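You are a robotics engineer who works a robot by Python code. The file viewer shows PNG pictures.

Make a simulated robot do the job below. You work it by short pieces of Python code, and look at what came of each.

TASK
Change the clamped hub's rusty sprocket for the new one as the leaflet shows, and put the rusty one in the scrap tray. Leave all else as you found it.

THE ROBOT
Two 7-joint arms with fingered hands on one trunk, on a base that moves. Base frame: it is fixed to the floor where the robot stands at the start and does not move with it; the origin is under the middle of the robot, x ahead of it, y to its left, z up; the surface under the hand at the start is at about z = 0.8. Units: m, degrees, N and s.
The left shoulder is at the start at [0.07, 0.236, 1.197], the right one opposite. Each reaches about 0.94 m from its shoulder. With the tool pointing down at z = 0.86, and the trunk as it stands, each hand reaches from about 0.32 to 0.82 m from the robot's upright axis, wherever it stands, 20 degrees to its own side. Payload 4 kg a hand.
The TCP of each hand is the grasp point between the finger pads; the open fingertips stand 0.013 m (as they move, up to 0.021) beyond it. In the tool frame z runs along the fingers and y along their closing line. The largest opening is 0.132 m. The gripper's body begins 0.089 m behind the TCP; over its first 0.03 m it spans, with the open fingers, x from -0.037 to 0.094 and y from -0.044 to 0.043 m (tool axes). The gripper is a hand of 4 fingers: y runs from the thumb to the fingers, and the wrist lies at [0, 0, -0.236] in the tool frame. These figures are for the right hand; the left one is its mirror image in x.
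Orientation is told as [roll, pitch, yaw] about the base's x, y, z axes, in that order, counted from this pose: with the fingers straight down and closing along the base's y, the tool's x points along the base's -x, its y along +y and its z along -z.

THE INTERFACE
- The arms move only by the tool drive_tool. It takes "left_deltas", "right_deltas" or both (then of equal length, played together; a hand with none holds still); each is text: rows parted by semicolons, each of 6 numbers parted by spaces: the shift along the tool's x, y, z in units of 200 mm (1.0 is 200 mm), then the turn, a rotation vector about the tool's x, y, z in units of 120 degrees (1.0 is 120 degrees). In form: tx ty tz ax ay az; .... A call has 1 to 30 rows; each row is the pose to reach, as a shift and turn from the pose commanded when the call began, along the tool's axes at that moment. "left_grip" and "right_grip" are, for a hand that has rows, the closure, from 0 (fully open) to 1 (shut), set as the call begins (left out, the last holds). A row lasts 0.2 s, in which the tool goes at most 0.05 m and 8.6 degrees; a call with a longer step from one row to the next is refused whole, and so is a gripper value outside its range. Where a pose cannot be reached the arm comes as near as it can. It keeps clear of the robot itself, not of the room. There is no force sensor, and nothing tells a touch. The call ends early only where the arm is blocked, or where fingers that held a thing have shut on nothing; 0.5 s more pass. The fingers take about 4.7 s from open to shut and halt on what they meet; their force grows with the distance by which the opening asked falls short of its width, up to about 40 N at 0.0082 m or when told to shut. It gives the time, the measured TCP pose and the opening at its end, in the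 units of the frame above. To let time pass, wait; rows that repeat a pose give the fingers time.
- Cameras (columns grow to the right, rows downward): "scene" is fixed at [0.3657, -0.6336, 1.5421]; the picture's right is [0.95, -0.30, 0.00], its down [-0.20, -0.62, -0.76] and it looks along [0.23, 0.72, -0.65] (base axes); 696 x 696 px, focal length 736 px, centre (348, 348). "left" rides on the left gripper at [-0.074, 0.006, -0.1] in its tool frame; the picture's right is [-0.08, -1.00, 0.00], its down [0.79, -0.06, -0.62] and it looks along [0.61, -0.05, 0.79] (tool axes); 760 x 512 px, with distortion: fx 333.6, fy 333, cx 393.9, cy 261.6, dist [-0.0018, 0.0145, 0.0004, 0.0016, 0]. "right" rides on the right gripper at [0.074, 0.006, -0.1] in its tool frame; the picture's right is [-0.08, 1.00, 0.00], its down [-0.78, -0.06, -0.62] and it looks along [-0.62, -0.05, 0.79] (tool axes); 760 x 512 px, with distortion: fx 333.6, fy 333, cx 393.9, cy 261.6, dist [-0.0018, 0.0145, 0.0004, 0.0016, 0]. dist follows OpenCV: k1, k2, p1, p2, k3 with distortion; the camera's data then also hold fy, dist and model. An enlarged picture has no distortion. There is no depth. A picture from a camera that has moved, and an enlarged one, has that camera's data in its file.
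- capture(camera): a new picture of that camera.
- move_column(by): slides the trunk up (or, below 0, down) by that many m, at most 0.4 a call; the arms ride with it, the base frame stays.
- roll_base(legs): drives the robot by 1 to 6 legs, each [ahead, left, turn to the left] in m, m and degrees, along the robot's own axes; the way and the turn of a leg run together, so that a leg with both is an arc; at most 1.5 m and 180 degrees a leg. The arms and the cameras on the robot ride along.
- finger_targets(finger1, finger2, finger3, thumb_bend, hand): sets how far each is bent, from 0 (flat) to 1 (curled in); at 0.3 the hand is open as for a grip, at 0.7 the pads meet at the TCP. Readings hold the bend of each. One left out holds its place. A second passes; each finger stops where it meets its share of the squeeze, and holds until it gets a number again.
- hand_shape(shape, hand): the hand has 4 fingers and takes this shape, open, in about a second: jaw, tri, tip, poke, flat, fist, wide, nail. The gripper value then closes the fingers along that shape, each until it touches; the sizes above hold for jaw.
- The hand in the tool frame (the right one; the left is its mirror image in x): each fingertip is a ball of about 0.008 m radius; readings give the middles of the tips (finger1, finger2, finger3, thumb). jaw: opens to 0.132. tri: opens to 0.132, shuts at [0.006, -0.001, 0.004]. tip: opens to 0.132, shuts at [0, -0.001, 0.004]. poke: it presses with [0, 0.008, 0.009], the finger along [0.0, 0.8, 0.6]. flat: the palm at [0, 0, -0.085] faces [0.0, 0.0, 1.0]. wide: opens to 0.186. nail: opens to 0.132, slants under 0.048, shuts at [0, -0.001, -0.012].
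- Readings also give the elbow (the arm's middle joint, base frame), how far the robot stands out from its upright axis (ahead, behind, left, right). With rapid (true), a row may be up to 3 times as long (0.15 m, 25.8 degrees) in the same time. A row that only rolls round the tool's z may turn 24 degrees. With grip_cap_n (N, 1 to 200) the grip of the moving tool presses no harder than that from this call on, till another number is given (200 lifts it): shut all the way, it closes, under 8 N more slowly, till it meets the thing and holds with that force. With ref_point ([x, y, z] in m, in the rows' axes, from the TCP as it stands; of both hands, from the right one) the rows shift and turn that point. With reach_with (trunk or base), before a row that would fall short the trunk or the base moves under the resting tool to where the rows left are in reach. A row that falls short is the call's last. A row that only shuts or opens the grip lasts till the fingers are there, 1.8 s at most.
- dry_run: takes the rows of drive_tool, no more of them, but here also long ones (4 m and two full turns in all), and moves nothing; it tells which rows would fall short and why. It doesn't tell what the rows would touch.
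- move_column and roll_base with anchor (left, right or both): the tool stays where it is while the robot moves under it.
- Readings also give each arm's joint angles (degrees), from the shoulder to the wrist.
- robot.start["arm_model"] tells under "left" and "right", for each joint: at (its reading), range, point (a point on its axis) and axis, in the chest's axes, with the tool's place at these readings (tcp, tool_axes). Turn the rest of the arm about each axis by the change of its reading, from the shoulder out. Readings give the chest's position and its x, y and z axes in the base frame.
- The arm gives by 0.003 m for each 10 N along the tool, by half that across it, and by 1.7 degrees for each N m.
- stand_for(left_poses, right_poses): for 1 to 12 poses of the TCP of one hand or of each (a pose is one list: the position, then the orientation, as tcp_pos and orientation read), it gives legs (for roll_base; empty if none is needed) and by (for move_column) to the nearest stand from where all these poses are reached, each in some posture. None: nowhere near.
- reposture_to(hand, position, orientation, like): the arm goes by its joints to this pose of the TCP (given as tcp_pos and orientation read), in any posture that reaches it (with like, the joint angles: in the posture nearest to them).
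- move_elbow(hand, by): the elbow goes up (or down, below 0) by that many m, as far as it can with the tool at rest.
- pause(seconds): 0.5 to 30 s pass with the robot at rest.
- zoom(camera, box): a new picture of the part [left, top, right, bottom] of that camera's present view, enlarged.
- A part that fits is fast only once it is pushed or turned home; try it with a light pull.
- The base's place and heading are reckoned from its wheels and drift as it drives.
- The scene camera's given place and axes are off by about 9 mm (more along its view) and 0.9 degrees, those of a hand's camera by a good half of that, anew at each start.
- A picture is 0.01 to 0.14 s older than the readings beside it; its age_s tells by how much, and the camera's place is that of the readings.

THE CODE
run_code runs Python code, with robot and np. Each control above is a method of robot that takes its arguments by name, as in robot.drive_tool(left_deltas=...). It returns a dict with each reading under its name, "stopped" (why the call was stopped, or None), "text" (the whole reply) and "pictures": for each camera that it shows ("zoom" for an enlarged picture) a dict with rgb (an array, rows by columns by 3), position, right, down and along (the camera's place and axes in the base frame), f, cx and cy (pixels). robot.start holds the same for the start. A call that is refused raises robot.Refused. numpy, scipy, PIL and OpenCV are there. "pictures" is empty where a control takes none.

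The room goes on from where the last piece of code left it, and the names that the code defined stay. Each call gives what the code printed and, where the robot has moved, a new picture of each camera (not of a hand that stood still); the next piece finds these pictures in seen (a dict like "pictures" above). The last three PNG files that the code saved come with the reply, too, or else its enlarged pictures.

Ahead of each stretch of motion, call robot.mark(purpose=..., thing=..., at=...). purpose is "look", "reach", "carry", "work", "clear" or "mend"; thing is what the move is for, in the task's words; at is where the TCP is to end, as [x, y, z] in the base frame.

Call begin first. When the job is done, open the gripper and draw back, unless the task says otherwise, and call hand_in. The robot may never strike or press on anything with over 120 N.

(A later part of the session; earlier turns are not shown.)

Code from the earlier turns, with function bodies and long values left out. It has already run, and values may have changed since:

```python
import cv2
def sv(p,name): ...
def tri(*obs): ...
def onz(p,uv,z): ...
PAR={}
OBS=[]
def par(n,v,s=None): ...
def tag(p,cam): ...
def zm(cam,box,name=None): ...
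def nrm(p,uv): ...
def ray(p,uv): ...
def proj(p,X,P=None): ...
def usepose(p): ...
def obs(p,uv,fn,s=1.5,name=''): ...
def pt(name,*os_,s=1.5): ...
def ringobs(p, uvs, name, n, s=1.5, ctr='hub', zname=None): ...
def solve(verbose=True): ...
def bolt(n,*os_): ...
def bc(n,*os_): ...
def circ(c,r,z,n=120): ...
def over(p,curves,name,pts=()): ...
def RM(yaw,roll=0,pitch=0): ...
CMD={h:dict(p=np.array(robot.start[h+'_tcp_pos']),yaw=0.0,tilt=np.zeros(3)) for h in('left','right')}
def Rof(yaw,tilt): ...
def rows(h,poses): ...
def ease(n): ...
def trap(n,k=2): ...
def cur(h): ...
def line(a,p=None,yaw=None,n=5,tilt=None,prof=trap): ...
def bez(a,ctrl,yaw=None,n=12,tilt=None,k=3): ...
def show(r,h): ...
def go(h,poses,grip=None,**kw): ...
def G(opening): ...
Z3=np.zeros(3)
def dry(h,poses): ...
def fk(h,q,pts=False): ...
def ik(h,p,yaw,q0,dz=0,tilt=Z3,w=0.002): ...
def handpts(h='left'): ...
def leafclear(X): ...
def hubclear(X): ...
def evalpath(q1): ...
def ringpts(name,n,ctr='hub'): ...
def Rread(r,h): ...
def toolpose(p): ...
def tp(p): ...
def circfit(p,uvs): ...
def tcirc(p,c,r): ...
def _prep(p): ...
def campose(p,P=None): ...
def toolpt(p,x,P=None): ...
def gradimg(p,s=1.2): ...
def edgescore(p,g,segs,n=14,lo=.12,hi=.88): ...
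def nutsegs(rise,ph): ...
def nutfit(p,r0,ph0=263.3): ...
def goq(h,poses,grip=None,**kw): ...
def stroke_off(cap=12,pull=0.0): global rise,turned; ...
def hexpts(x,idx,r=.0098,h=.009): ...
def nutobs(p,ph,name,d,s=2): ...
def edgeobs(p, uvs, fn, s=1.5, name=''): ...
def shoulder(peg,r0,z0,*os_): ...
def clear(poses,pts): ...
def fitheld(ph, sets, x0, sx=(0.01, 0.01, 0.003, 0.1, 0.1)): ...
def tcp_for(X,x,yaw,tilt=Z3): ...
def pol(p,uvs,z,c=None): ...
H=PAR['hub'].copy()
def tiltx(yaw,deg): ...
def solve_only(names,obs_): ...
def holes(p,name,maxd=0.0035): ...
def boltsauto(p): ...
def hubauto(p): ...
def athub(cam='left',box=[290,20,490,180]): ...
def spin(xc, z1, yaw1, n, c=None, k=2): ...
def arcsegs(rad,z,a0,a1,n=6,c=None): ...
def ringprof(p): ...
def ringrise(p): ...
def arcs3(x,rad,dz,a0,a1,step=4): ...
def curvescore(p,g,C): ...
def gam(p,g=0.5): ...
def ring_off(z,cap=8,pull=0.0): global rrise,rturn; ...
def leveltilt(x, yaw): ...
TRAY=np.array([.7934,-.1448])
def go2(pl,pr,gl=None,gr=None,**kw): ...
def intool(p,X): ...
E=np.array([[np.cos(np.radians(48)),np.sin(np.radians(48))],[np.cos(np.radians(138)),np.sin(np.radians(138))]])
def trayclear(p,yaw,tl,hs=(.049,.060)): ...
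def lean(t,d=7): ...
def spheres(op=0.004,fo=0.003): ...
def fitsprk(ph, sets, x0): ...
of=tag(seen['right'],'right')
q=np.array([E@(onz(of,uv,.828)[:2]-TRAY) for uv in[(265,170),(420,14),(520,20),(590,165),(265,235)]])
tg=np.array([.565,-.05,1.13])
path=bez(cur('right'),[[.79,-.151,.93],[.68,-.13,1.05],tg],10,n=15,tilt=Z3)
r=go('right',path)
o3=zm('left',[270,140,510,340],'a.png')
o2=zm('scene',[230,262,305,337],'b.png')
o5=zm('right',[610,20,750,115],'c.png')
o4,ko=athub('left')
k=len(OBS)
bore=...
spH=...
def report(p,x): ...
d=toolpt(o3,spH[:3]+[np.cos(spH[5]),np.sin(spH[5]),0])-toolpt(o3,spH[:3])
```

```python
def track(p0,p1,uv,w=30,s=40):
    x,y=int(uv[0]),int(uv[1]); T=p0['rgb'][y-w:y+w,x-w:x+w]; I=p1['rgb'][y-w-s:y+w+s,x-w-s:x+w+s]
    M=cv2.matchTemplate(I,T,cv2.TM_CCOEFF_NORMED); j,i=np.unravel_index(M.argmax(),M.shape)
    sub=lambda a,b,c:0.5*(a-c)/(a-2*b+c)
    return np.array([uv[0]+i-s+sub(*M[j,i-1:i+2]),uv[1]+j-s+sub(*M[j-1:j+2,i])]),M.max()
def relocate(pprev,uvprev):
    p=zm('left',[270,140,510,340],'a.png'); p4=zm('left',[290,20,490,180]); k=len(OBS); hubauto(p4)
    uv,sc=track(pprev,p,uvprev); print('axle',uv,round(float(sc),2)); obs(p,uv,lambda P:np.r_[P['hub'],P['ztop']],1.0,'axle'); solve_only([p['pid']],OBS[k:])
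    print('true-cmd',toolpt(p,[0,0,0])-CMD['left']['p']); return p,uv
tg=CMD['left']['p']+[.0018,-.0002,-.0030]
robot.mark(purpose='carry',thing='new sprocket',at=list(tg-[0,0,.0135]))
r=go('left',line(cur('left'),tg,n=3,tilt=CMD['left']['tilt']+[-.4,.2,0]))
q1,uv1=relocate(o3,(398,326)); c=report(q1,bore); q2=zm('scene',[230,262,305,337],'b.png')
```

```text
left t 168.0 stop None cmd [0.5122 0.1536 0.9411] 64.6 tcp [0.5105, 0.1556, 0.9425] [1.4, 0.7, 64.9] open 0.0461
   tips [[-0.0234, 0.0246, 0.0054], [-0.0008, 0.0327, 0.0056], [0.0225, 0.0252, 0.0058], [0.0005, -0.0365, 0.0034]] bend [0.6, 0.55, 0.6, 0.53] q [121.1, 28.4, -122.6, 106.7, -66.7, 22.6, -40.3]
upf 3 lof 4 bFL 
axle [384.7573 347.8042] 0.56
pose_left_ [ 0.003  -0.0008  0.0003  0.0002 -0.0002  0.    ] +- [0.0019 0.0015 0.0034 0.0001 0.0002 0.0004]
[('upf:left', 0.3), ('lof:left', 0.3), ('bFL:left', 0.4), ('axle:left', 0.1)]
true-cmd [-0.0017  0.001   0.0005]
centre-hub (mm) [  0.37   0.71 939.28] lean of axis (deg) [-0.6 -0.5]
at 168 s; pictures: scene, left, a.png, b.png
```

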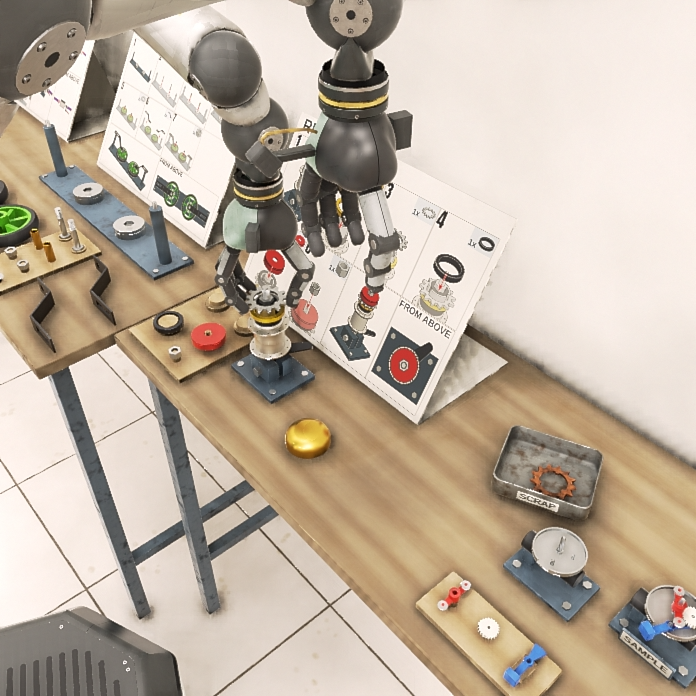

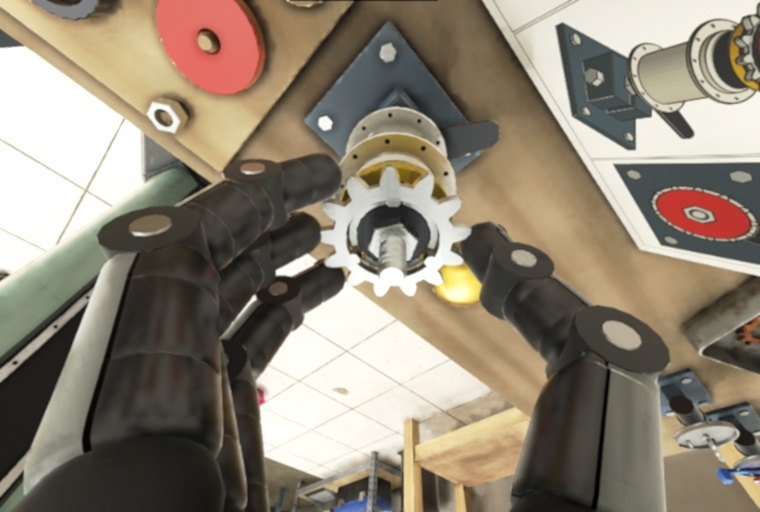

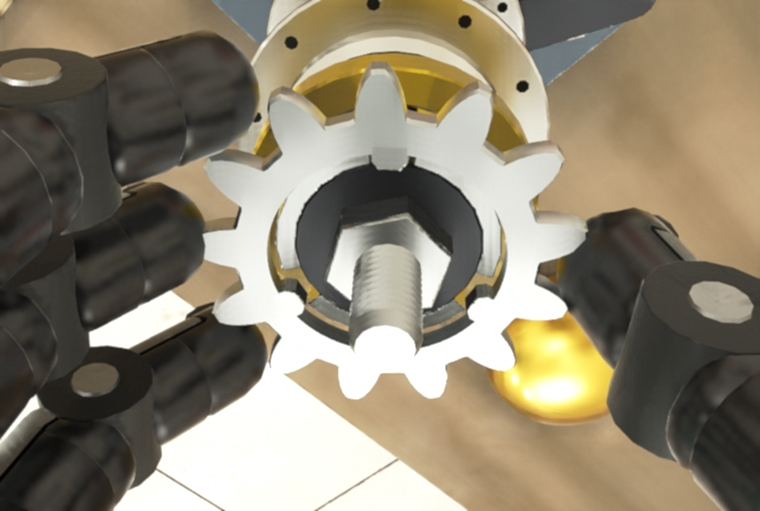

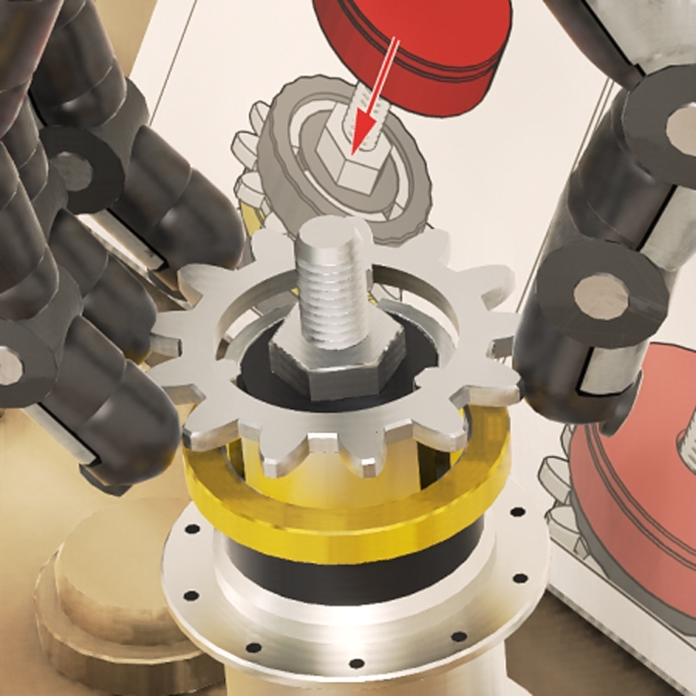

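```python
a=cur('left')
r=go('left',[(a[0]+d,a[1],a[2]) for d in np.array([[-.0003,-.0007,-.0005],[-.0003,-.0007,-.0013],[-.0003,-.0007,-.0023],[-.0003,-.0007,-.0034],[-.0003,-.0007,-.0042]])])
q1,uv1=relocate(q1,uv1); c=report(q1,bore); q2=zm('scene',[230,262,305,337],'b.png')
```

```text
left t 169.2 stop None cmd [0.5119 0.1529 0.9369] 64.6 tcp [0.5106, 0.1547, 0.9367] [1.3, 0.8, 64.8] open 0.0455
   tips [[-0.0228, 0.0257, 0.0055], [-0.0008, 0.0327, 0.0056], [0.0225, 0.0252, 0.0058], [0.0005, -0.0365, 0.0034]] bend [0.59, 0.55, 0.6, 0.53] q [120.5, 28.2, -122.6, 106.6, -66.4, 22.1, -40.2]
upf 3 lof 4 bNL bFL 
axle [380.2033 358.7593] 0.95
pose_left_ [ 0.0005  0.0002  0.0012 -0.0007  0.0006  0.0018] +- [0.0017 0.0014 0.0029 0.0001 0.0002 0.0004]
[('upf:left', 0.3), ('lof:left', 0.2), ('bNL:left', 0.6), ('bFL:left', 0.7), ('axle:left', 0.7)]
true-cmd [-0.0016 -0.0001  0.0006]
centre-hub (mm) [  0.17  -1.02 935.12] lean of axis (deg) [-0.5 -0.4]
at 169 s; pictures: scene, left, a.png, b.png
```

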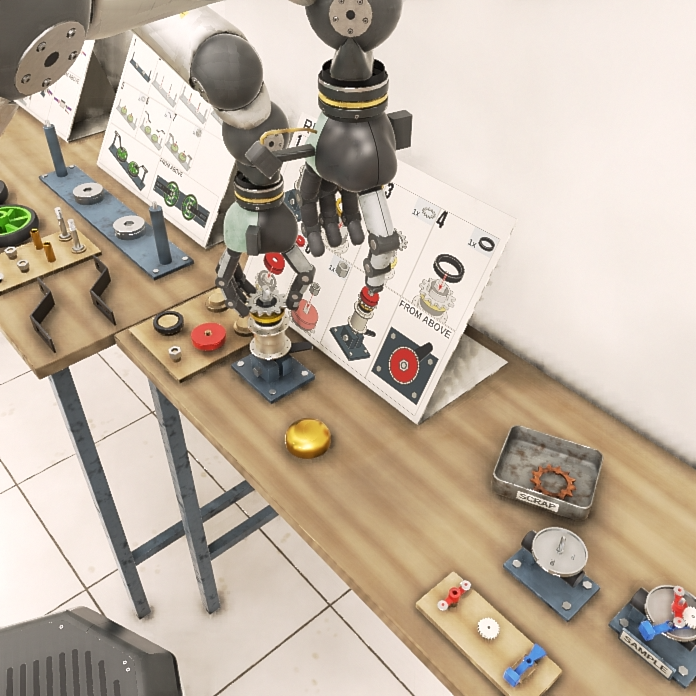

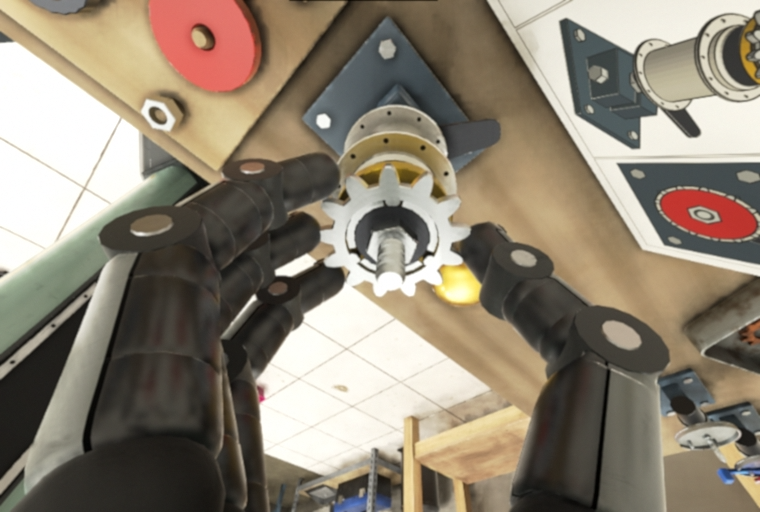

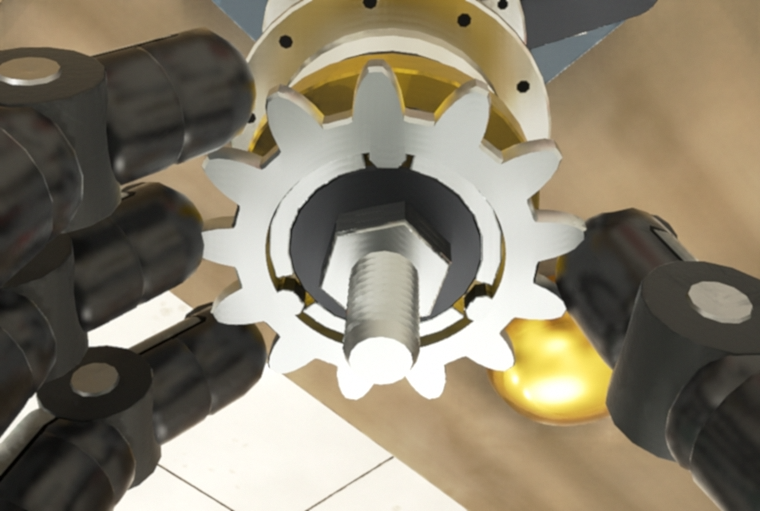

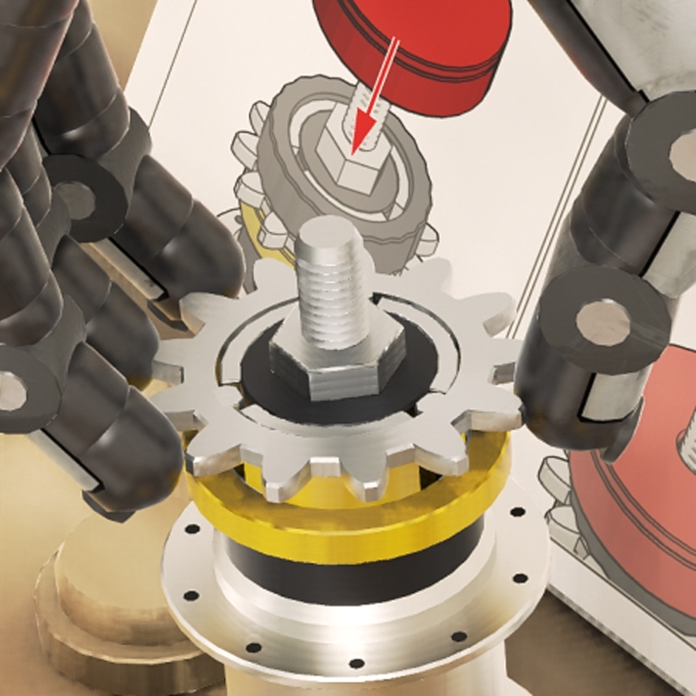

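```python
tg=CMD['left']['p']+[0,.0005,-.0102]
robot.mark(purpose='work',thing='new sprocket: seat on the spacer',at=list(tg))
r=go('left',line(cur('left'),tg,n=6))
q1=zm('left',[270,140,510,340],'a.png'); _=athub(); c=report(q1,bore); q2=zm('scene',[230,262,305,337],'b.png'); q3=zm('right',[610,20,750,115],'c.png')
```

```text
left t 170.6 stop None cmd [0.5119 0.1534 0.9267] 64.6 tcp [0.5094, 0.1549, 0.928] [1.3, 0.8, 64.8] open 0.0455
   tips [[-0.0228, 0.0257, 0.0055], [-0.0008, 0.0327, 0.0056], [0.0225, 0.0252, 0.0058], [0.0005, -0.0365, 0.0034]] bend [0.59, 0.55, 0.6, 0.53] q [119.6, 28.2, -122.9, 106.5, -65.9, 21.1, -40.2]
upf 2 lof 5 bNL bFL 
pose_left_ [-0.0004  0.0007 -0.0056 -0.0005 -0.0005  0.0004] +- [0.0018 0.0017 0.0033 0.0001 0.0002 0.0005]
[('upf:left', 0.4), ('lof:left', 6.5), ('bNL:left', 0.8), ('bFL:left', 0.6)]
tcp-hub [-0.0015 -0.0003  0.9277] true-cmd [-0.0017 -0.      0.001 ]
centre-hub (mm) [  0.08  -0.48 925.31] lean of axis (deg) [-0.5 -0.3]
at 171 s; pictures: scene, left, a.png, b.png, c.png
```

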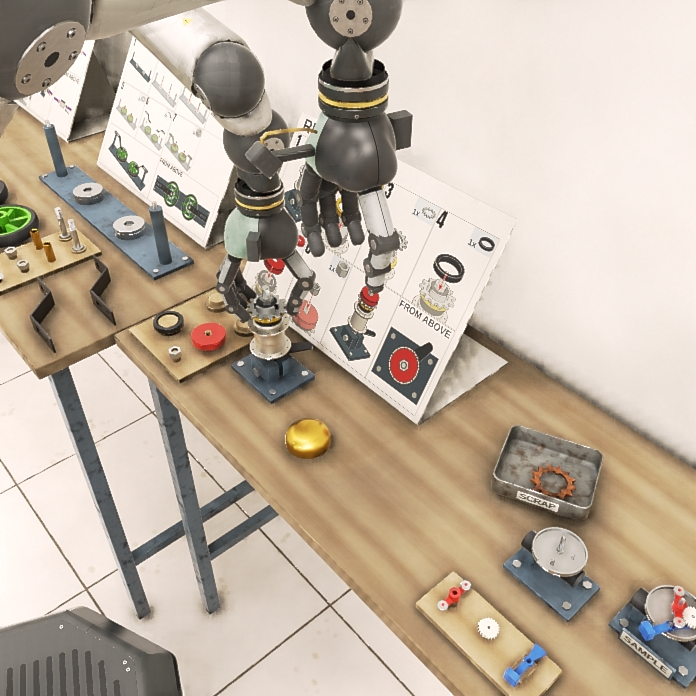

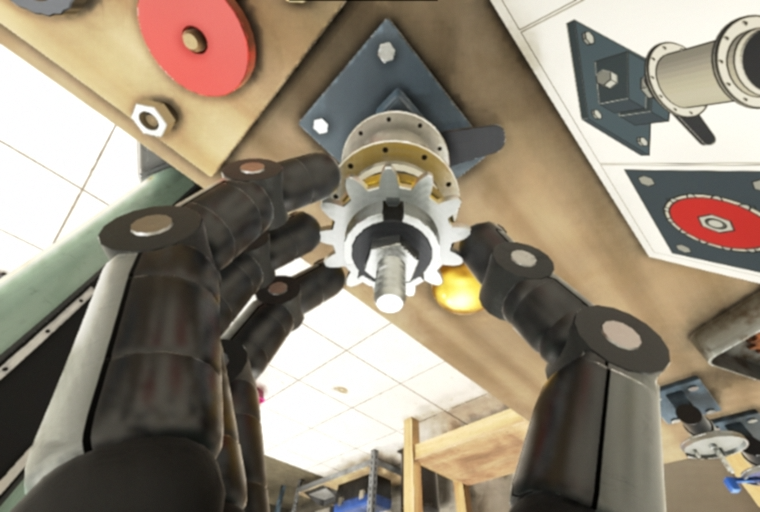

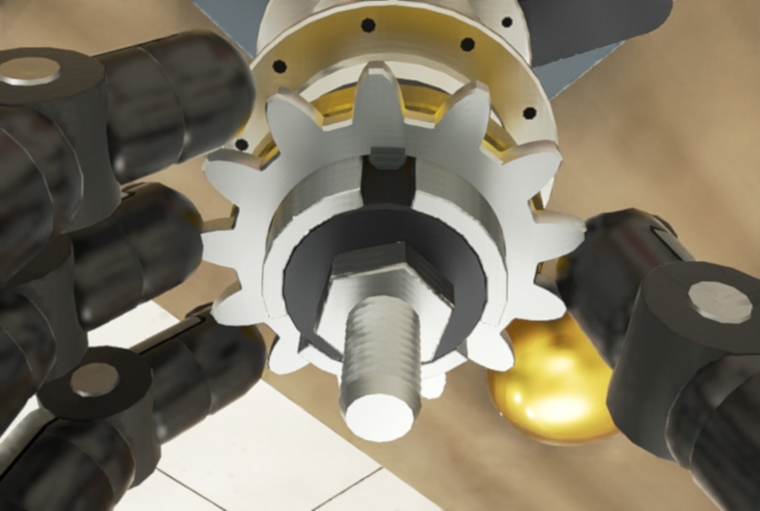

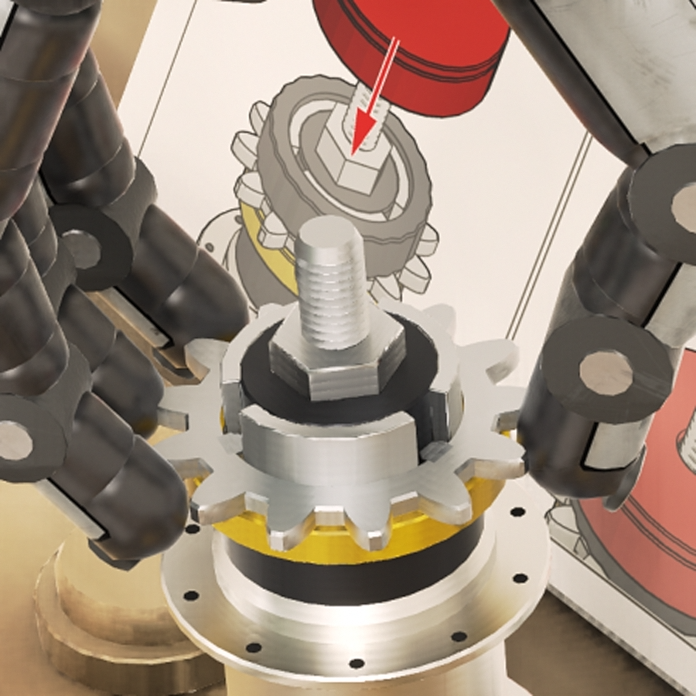

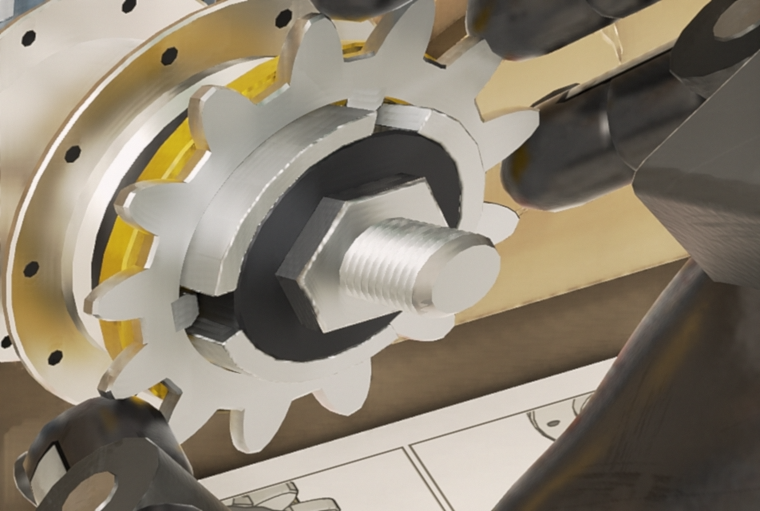

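```python
r=go('left',line(cur('left'),CMD['left']['p']+[0,0,-.001],n=2))
a=cur('left'); robot.mark(purpose='clear',thing='new sprocket',at=list(a[0]))
r=go('left',[a],G(0.066))
tg=np.r_[PAR['pegA'][:2],.829]+[.0018,-.0005,0]
path=bez(a,[[a[0][0],a[0][1],1.0],[a[0][0],a[0][1],1.05],[.45,.22,1.03],[tg[0],tg[1],.98],[tg[0],tg[1],.9],tg],132,n=18,tilt=Z3)
print(clear(path,[[0,-.042,.015],[.023,.04,.015],[-.023,.04,.015]]))
robot.mark(purpose='reach',thing='black ring',at=list(tg))
r=go('left',path)
r1=zm('left',[270,140,510,340]); sv(gam(r1,.7),'a.png'); r2=zm('scene',[120,270,220,370],'b.png'); r3=zm('scene',[235,280,300,345],'c.png'); print(tp(r1))
```

```text
left t 171.2 stop None cmd [0.5119 0.1534 0.9257] 64.6 tcp [0.5094, 0.1548, 0.9275] [1.3, 0.8, 64.8] open 0.0455
   tips [[-0.0228, 0.0257, 0.0055], [-0.0008, 0.0327, 0.0056], [0.0225, 0.0252, 0.0058], [0.0005, -0.0365, 0.0034]] bend [0.59, 0.55, 0.6, 0.53] q [119.5, 28.1, -122.9, 106.5, -65.8, 21.0, -40.2]
left t 172.8 stop None cmd [0.5119 0.1534 0.9257] 64.6 tcp [0.5109, 0.1546, 0.9263] [1.3, 0.8, 64.8] open 0.0668
   tips [[-0.0231, 0.041, 0.0046], [-0.0002, 0.0414, 0.005], [0.0231, 0.0411, 0.0047], [0.0002, -0.0438, 0.0045]] bend [0.5, 0.5, 0.5, 0.49] q [119.3, 28.2, -122.9, 106.6, -65.8, 20.9, -40.1]
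[0.012 0.012 0.011 0.014 0.028 0.037 0.041 0.045 0.057 0.075 0.097 0.119 0.136 0.144 0.145 0.144 0.142 0.142]
left t 177.4 stop None cmd [0.3841 0.294  0.829 ] 132.0 tcp [0.3829, 0.2951, 0.8297] [0.3, 0.2, 132.3] open 0.0662
   tips [[-0.0231, 0.041, 0.0046], [-0.0002, 0.0414, 0.005], [0.0231, 0.0411, 0.0047], [0.0005, -0.0429, 0.0036]] bend [0.5, 0.5, 0.5, 0.5] q [111.3, 60.7, -127.9, 130.6, -68.6, -4.2, 17.9]
(array([0.3825, 0.2944, 0.8294]), array([  0.26,   0.27, 132.2 ]))
at 177 s; pictures: scene, left, a.png, b.png, c.png
```

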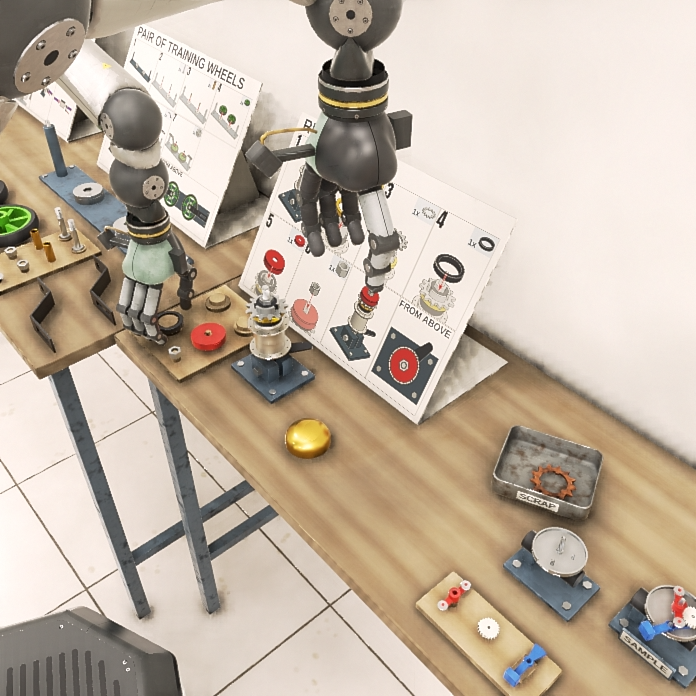

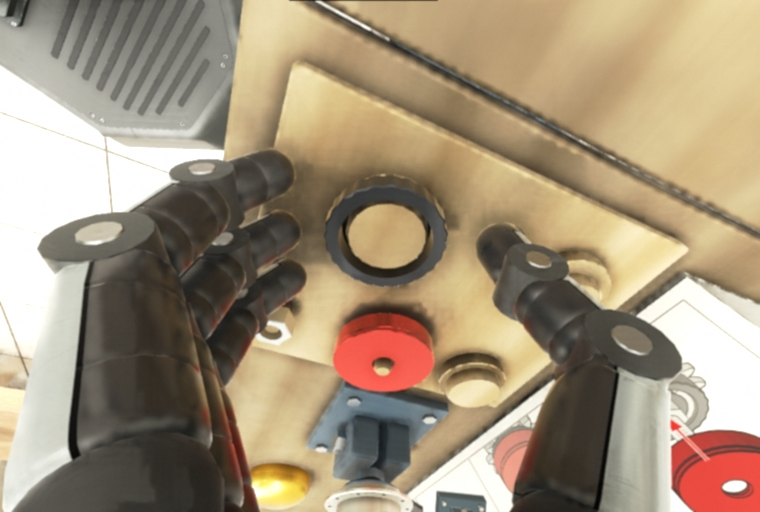

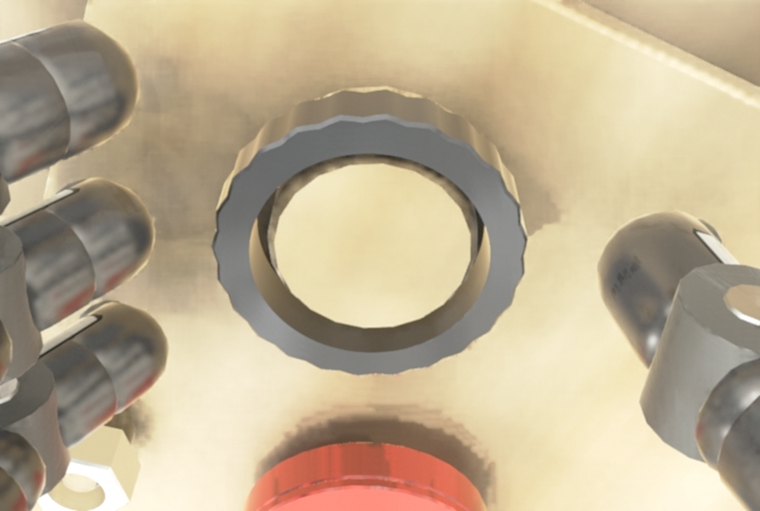

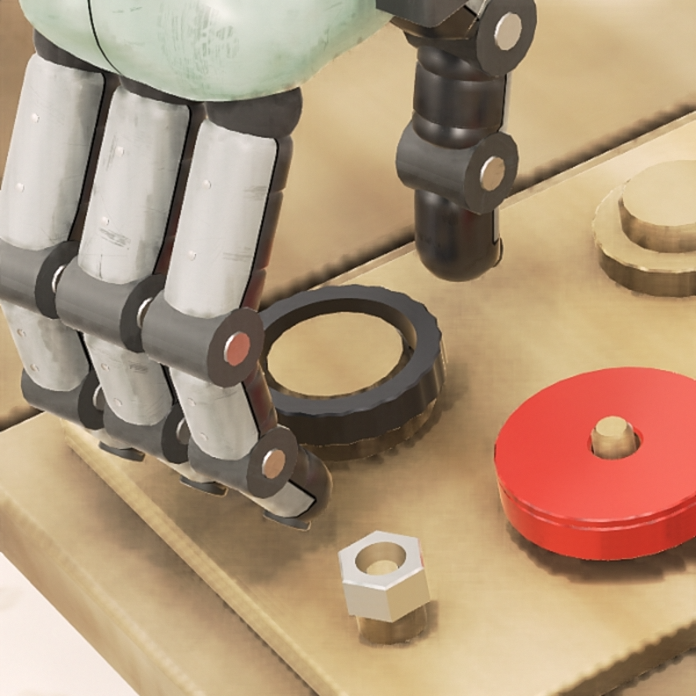

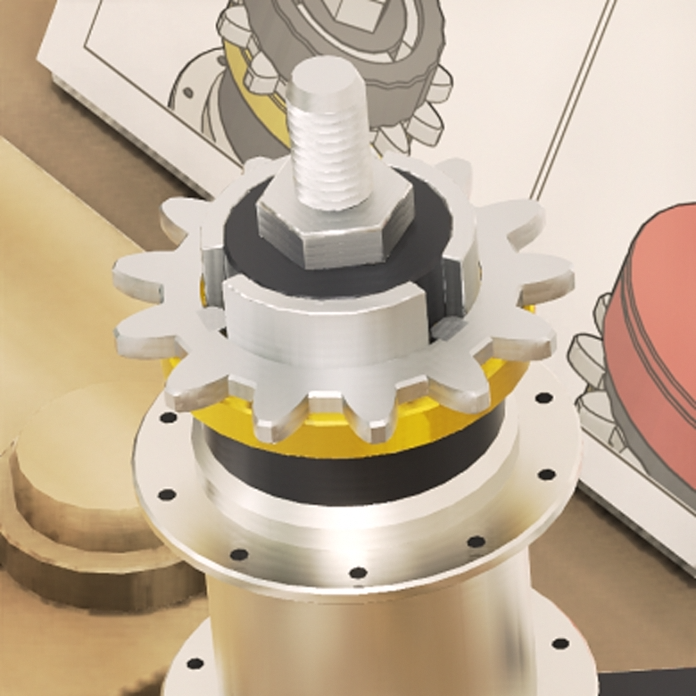

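```python
x=fitheld(r1,[(r1,[(370,155),(300,173),(262,208),(250,250),(262,295),(310,340),(370,352),(430,340),(478,297),(491,255),(475,205),(430,168)],.0178,0),(r2,[(340,299),(416,340),(335,397),(390,377),(290,393),(290,316),(395,311)],.0178,0)],np.array([0,0,.0035,0,0.]),sx=(.01,.01,.002,.01,.01))
want=np.array([-.0002,-.0008,.0022]); d=Rof(132,Z3)@(x[:3]-want); print(d,toolpt(r1,x[:3]))
tg=CMD['left']['p']+d
r=go('left',line(cur('left'),tg,n=2),G(0.056))
r=go('left',[cur('left')],1.0,grip_cap_n=8)
r4=zm('left',[270,140,510,340]); sv(gam(r4,.7),'c.png')
robot.mark(purpose='carry',thing='black ring',at=[H[0],H[1],.9405])
r=go('left',line(cur('left'),tg+[0,0,.025],n=5))
r5=zm('left',[270,140,510,340]); sv(gam(r5,.7),'a.png'); r6=zm('scene',[120,260,220,360],'b.png')
```

```text
held [0.     0.001  0.0028] tilt [-0.3  0.1] rms 0.55
[-0.0012 -0.0014 -0.0006] [0.3818 0.2936 0.8266]
left t 178.6 stop None cmd [0.383  0.2926 0.8284] 132.0 tcp [0.3806, 0.2929, 0.8291] [0.3, 0.2, 132.3] open 0.0547
   tips [[-0.0231, 0.0351, 0.0047], [-0.0002, 0.0356, 0.0043], [0.0232, 0.0356, 0.0051], [0.0002, -0.0367, 0.0035]] bend [0.53, 0.53, 0.53, 0.53] q [111.2, 60.5, -127.8, 130.8, -68.5, -4.3, 18.3]
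left t 180.9 stop None cmd [0.383  0.2926 0.8284] 132.0 tcp [0.3806, 0.293, 0.8289] [0.3, 0.2, 132.3] open 0.0361
   tips [[-0.0231, 0.0176, 0.0048], [0.0002, 0.0305, 0.0046], [0.0233, 0.0186, 0.0048], [-0.0001, -0.0295, 0.0025]] bend [0.64, 0.57, 0.64, 0.57] q [111.2, 60.5, -127.8, 130.8, -68.5, -4.3, 18.3]
left t 182.2 stop None cmd [0.383  0.2926 0.8534] 132.0 tcp [0.3804, 0.2938, 0.8542] [0.3, 0.2, 132.3] open 0.0359
   tips [[-0.0231, 0.0176, 0.0048], [0.0002, 0.0305, 0.0046], [0.0233, 0.0186, 0.0048], [-0.0001, -0.0295, 0.0025]] bend [0.64, 0.57, 0.64, 0.57] q [114.4, 61.6, -125.9, 132.6, -71.7, -1.0, 19.4]
at 182 s; pictures: scene, left, c.png, a.png, b.png
```

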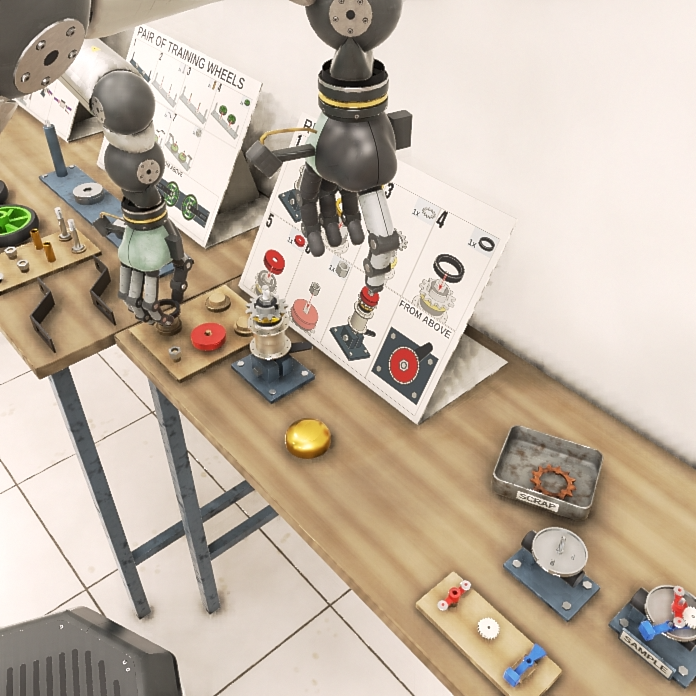

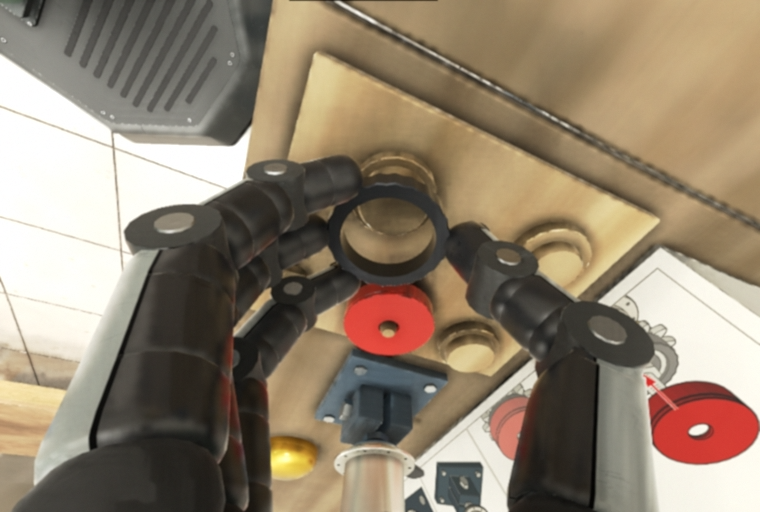

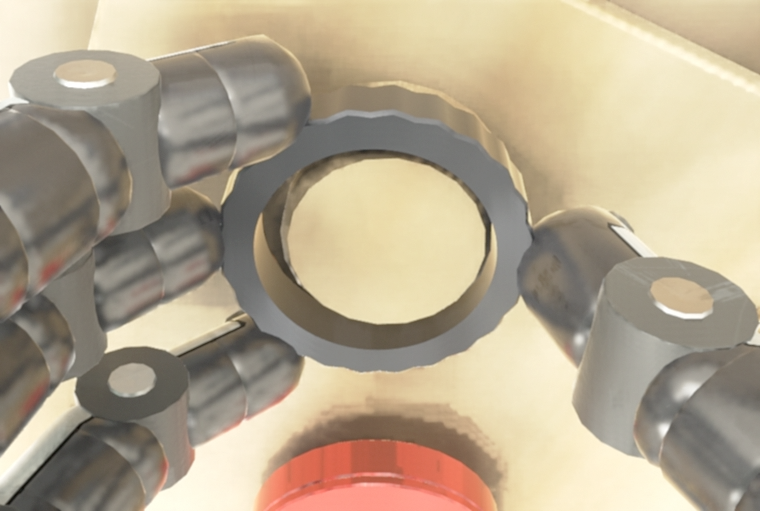

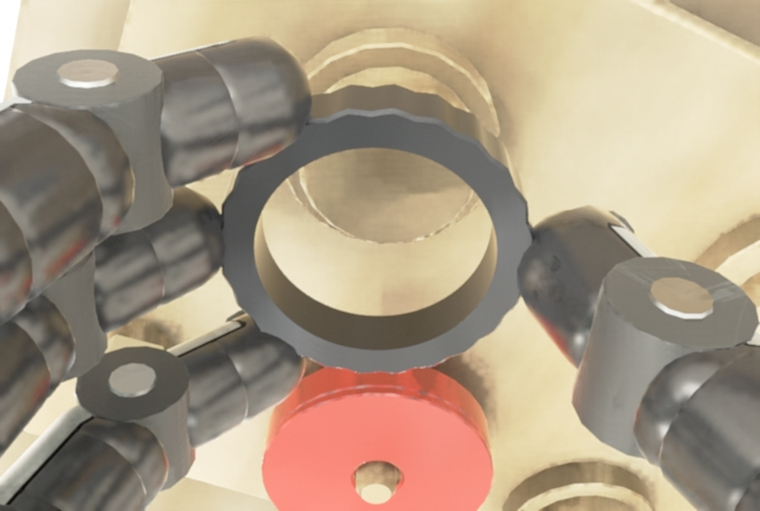

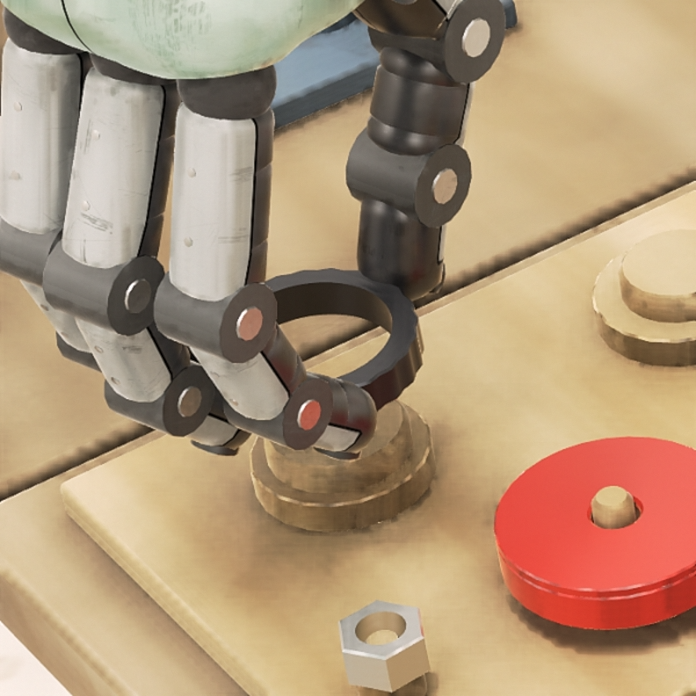

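```python
RIN=[(375,148),(305,167),(267,203),(254,247),(266,292),(315,338),(375,351),(436,339),(484,296),(497,252),(481,200),(436,162)]
RINB=[(280,275),(320,305),(375,317),(430,307),(475,277)]
ringH=fitheld(r5,[(r5,RIN,.0178,0),(r5,RINB,.0178,.0092)],np.array([0,0,.0023,0,0.]),sx=(.01,.01,.001,.03,.03))
tg=tcp_for(np.r_[H,.9465],ringH[:3],268)+[.001,-.0003,-.0002]
a=cur('left'); path=bez(a,[[a[0][0],a[0][1],.96],[.42,.26,1.04],[tg[0],tg[1],1.05],[tg[0],tg[1],1.0],[tg[0],tg[1],.985],tg],268,n=21)
print(clear(path,[[0,-.03,.015],[.023,.02,.015],[-.023,.02,.015],[.024,0,.012]])); print(np.array([p[0] for p in path])[-8:])
r=go('left',path)
s1=zm('left',[270,140,510,340]); sv(gam(s1,.7),'a.png'); s2=zm('scene',[230,262,305,337]); sv(gam(s2,.7),'b.png'); s3=zm('right',[610,20,750,115]); sv(gam(s3,.7),'c.png')
s4,ks=athub(); report(s1,ringH)
```

```text
held [-0.0014  0.0003  0.0017] tilt [0.6 1.1] rms 0.81
[0.135 0.134 0.128 0.117 0.101 0.083 0.066 0.054 0.046 0.044 0.043 0.04  0.035 0.028 0.02  0.011 0.002 0.    0.    0.    0.   ]
[[0.5051 0.163  1.0012]
 [0.5088 0.1589 0.9931]
 [0.511  0.1564 0.9842]
 [0.512  0.1552 0.9747]
 [0.5124 0.1548 0.9647]
 [0.5125 0.1548 0.9567]
 [0.5125 0.1548 0.951 ]
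 [0.5125 0.1548 0.948 ]]
left t 186.9 stop None cmd [0.5125 0.1548 0.948 ] 268.0 tcp [0.5124, 0.1559, 0.9492] [-0.3, 0.0, -91.9] open 0.0359
   tips [[-0.0231, 0.0176, 0.0048], [0.0002, 0.0305, 0.0046], [0.0233, 0.0186, 0.0048], [-0.0001, -0.0295, 0.0025]] bend [0.64, 0.57, 0.64, 0.57] q [117.5, 30.8, -115.8, 107.0, -72.6, 19.3, 161.9]
upf 2 lof 4 bNR bFR 
pose_left_ [ 0.0016 -0.0012  0.0005  0.0012  0.     -0.0009] +- [0.0018 0.0018 0.0034 0.0002 0.0002 0.0006]
[('upf:left', 0.2), ('lof:left', 0.2), ('bNR:left', 0.4), ('bFR:left', 0.3)]
tcp-hub [-0.0008  0.0021  0.9487] true-cmd [-0.0015  0.001   0.0007]
centre-hub (mm) [ -0.51   0.68 946.97] lean of axis (deg) [ 0.8 -1.2]
at 187 s; pictures: scene, left, a.png, b.png, c.png
```

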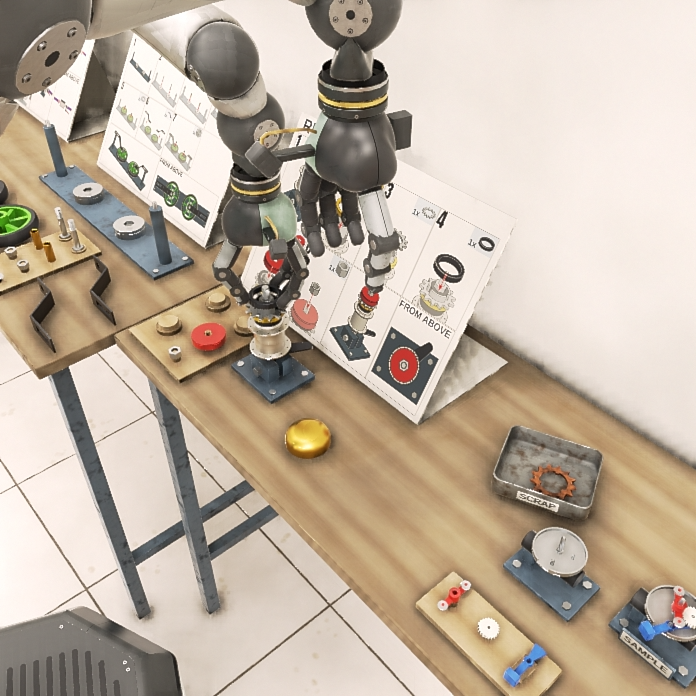

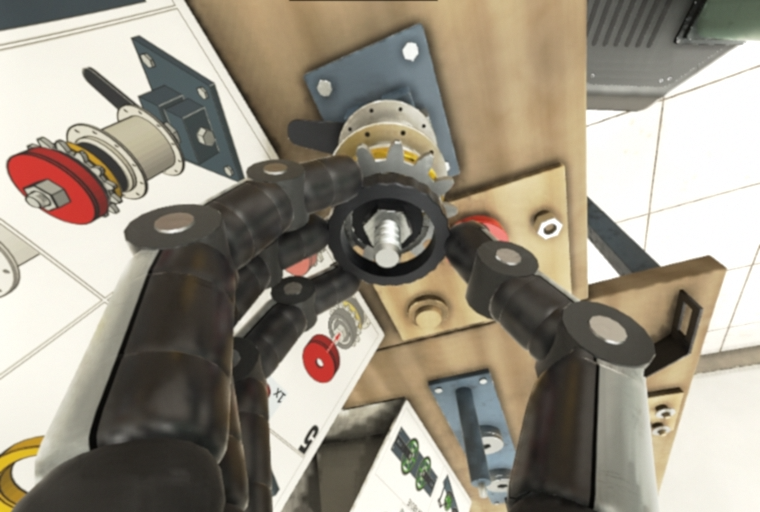

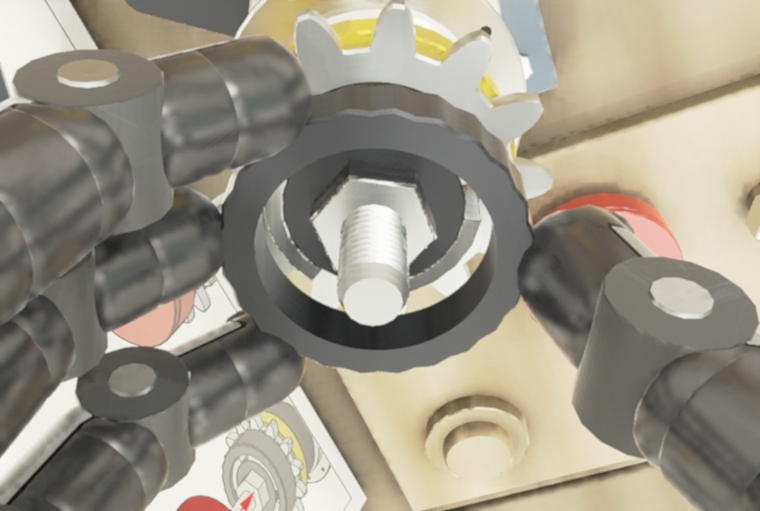

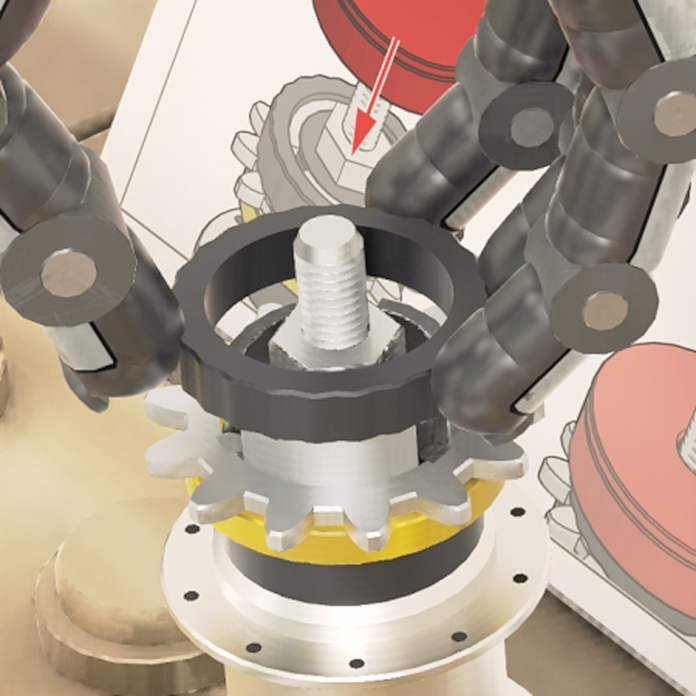

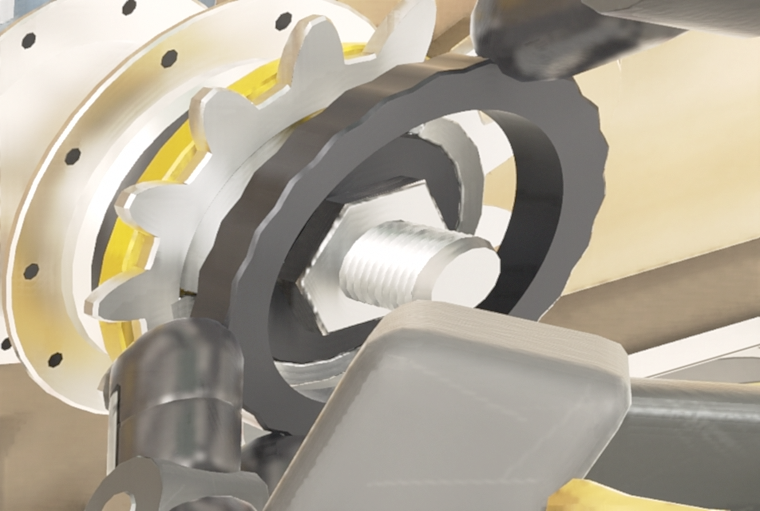

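```python
obs(s1,(372,302),lambda P:np.r_[P['hub'],P['ztop']],1.5,'axle'); ringobs(s1,[(346,176),(415,181),(437,233),(310,218)],'lockT',6,1.5)
solve_only([s1['pid']],OBS[ks:])
k=len(OBS); ringobs(s3,[(283,20),(169,58),(72,156),(31,271),(55,359)],'upf',10,1.2); ringobs(s3,[(129,6),(29,40)],'lof',10,1.2); obs(s3,(465,283),lambda P:np.r_[P['hub'],P['ztop']],1.5,'axle'); ringobs(s3,[(345,206),(424,180),(325,335),(300,281)],'lockT',6,1.5)
solve_only([s3['pid']],OBS[k:])
ringH=fitheld(s1,[(s1,RIN,.0178,0),(s2,[(204,305),(220,267),(262,238),(380,231),(430,251),(454,292),(440,330),(400,359),(330,371),(260,363),(222,340)]*6,.0178,0),(s3,[(267,325),(290,250),(340,183),(400,136),(478,110),(535,124),(563,185),(550,245),(512,308),(280,375),(315,401)]*6,.0178,0)],np.array([0,0,.0022,0,0.]),sx=(.01,.01,.0005,.02,.02))
c=report(s1,ringH)
```

```text
pose_left_ [ 0.0009 -0.0014 -0.001   0.0012  0.0001 -0.0007] +- [0.0018 0.0014 0.0033 0.0001 0.0002 0.0005]
[('upf:left', 0.4), ('lof:left', 0.3), ('bNR:left', 0.6), ('bFR:left', 0.5), ('axle:left', 1.6), ('lockT:left', 1.8)]
pose_right [ 0.0009  0.0002 -0.0011 -0.0005 -0.0004  0.0006] +- [0.0019 0.0013 0.0028 0.0007 0.0006 0.0005]
[('upf:right', 0.4), ('lof:right', 0.2), ('axle:right', 0.9), ('lockT:right', 1.1)]
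held [-0.0008  0.0004  0.0031] tilt [0.9 0.8] rms 0.51
centre-hub (mm) [ -0.42   1.29 945.82] lean of axis (deg) [ 1.1 -0.8]
at 187 s; pictures: none, as the robot has not moved
```

```python
ringH[:3]=[-.001,.0004,.0027]
r=go('left',line(cur('left'),CMD['left']['p']+[.0006,-.0010,-.0016],n=2))
s5,uv1=relocate(s1,(372,302)); c=report(s5,ringH); e=np.r_[H+[.00015,-.0001]-c[:2],0]*0.7
assert np.linalg.norm(e)<.001
a=cur('left'); dz=c[2]-0.9395
r=go('left',[(a[0]+e+[0,0,-dz*s],a[1],a[2]) for s in(.12,.3,.5,.72,.9,1)])
s5,uv1=relocate(s5,uv1); c=report(s5,ringH); sv(gam(s5,.7),'a.png'); g5=zm('scene',[235,275,300,340]); sv(gam(g5,.7),'b.png'); print(ringrise(g5))
```

```text
left t 188.2 stop None cmd [0.5131 0.1538 0.9464] 268.0 tcp [0.5119, 0.1552, 0.9471] [-0.3, 0.0, -92.0] open 0.0359
   tips [[-0.0231, 0.0176, 0.0048], [0.0002, 0.0305, 0.0046], [0.0233, 0.0186, 0.0048], [-0.0001, -0.0295, 0.0025]] bend [0.64, 0.57, 0.64, 0.57] q [117.3, 30.7, -115.8, 106.9, -72.6, 19.1, 161.8]
upf 2 lof 4 bNR bFR 
axle [377.2335 310.9336] 0.99
pose_left_ [-0.0002 -0.0022  0.002  -0.      0.0007  0.0007] +- [0.0018 0.0014 0.0033 0.0001 0.0002 0.0004]
[('upf:left', 0.2), ('lof:left', 0.2), ('bNR:left', 0.1), ('bFR:left', 0.3), ('axle:left', 0.2)]
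true-cmd [-0.0013  0.0018  0.    ]
centre-hub (mm) [  0.34   0.89 943.7 ] lean of axis (deg) [ 1.2 -0.8]
left t 189.8 stop None cmd [0.5129 0.1531 0.9422] 268.0 tcp [0.5113, 0.1552, 0.943] [-0.3, 0.0, -92.0] open 0.0359
   tips [[-0.0231, 0.0176, 0.0048], [0.0002, 0.0305, 0.0046], [0.0233, 0.0186, 0.0048], [-0.0001, -0.0295, 0.0025]] bend [0.64, 0.57, 0.64, 0.57] q [116.7, 30.6, -115.9, 106.9, -72.3, 18.6, 161.9]
upf 3 lof 4 bNR bFR 
axle [373.2206 336.2429] 0.99
pose_left_ [-0.0001 -0.0013 -0.0006 -0.0002 -0.0004 -0.0006] +- [0.0017 0.0013 0.0031 0.0001 0.0002 0.0004]
[('upf:left', 0.7), ('lof:left', 0.2), ('bNR:left', 0.2), ('bFR:left', 0.2), ('axle:left', 0.5)]
true-cmd [-0.0017  0.0021 -0.0006]
centre-hub (mm) [ -0.11   0.5  938.91] lean of axis (deg) [ 1.1 -0.8]
[[(0.4, 37), (1.3, 33), (5.2, 22)], [(0.6, 37), (5.0, 53)]]
at 190 s; pictures: scene, left, a.png, b.png
```

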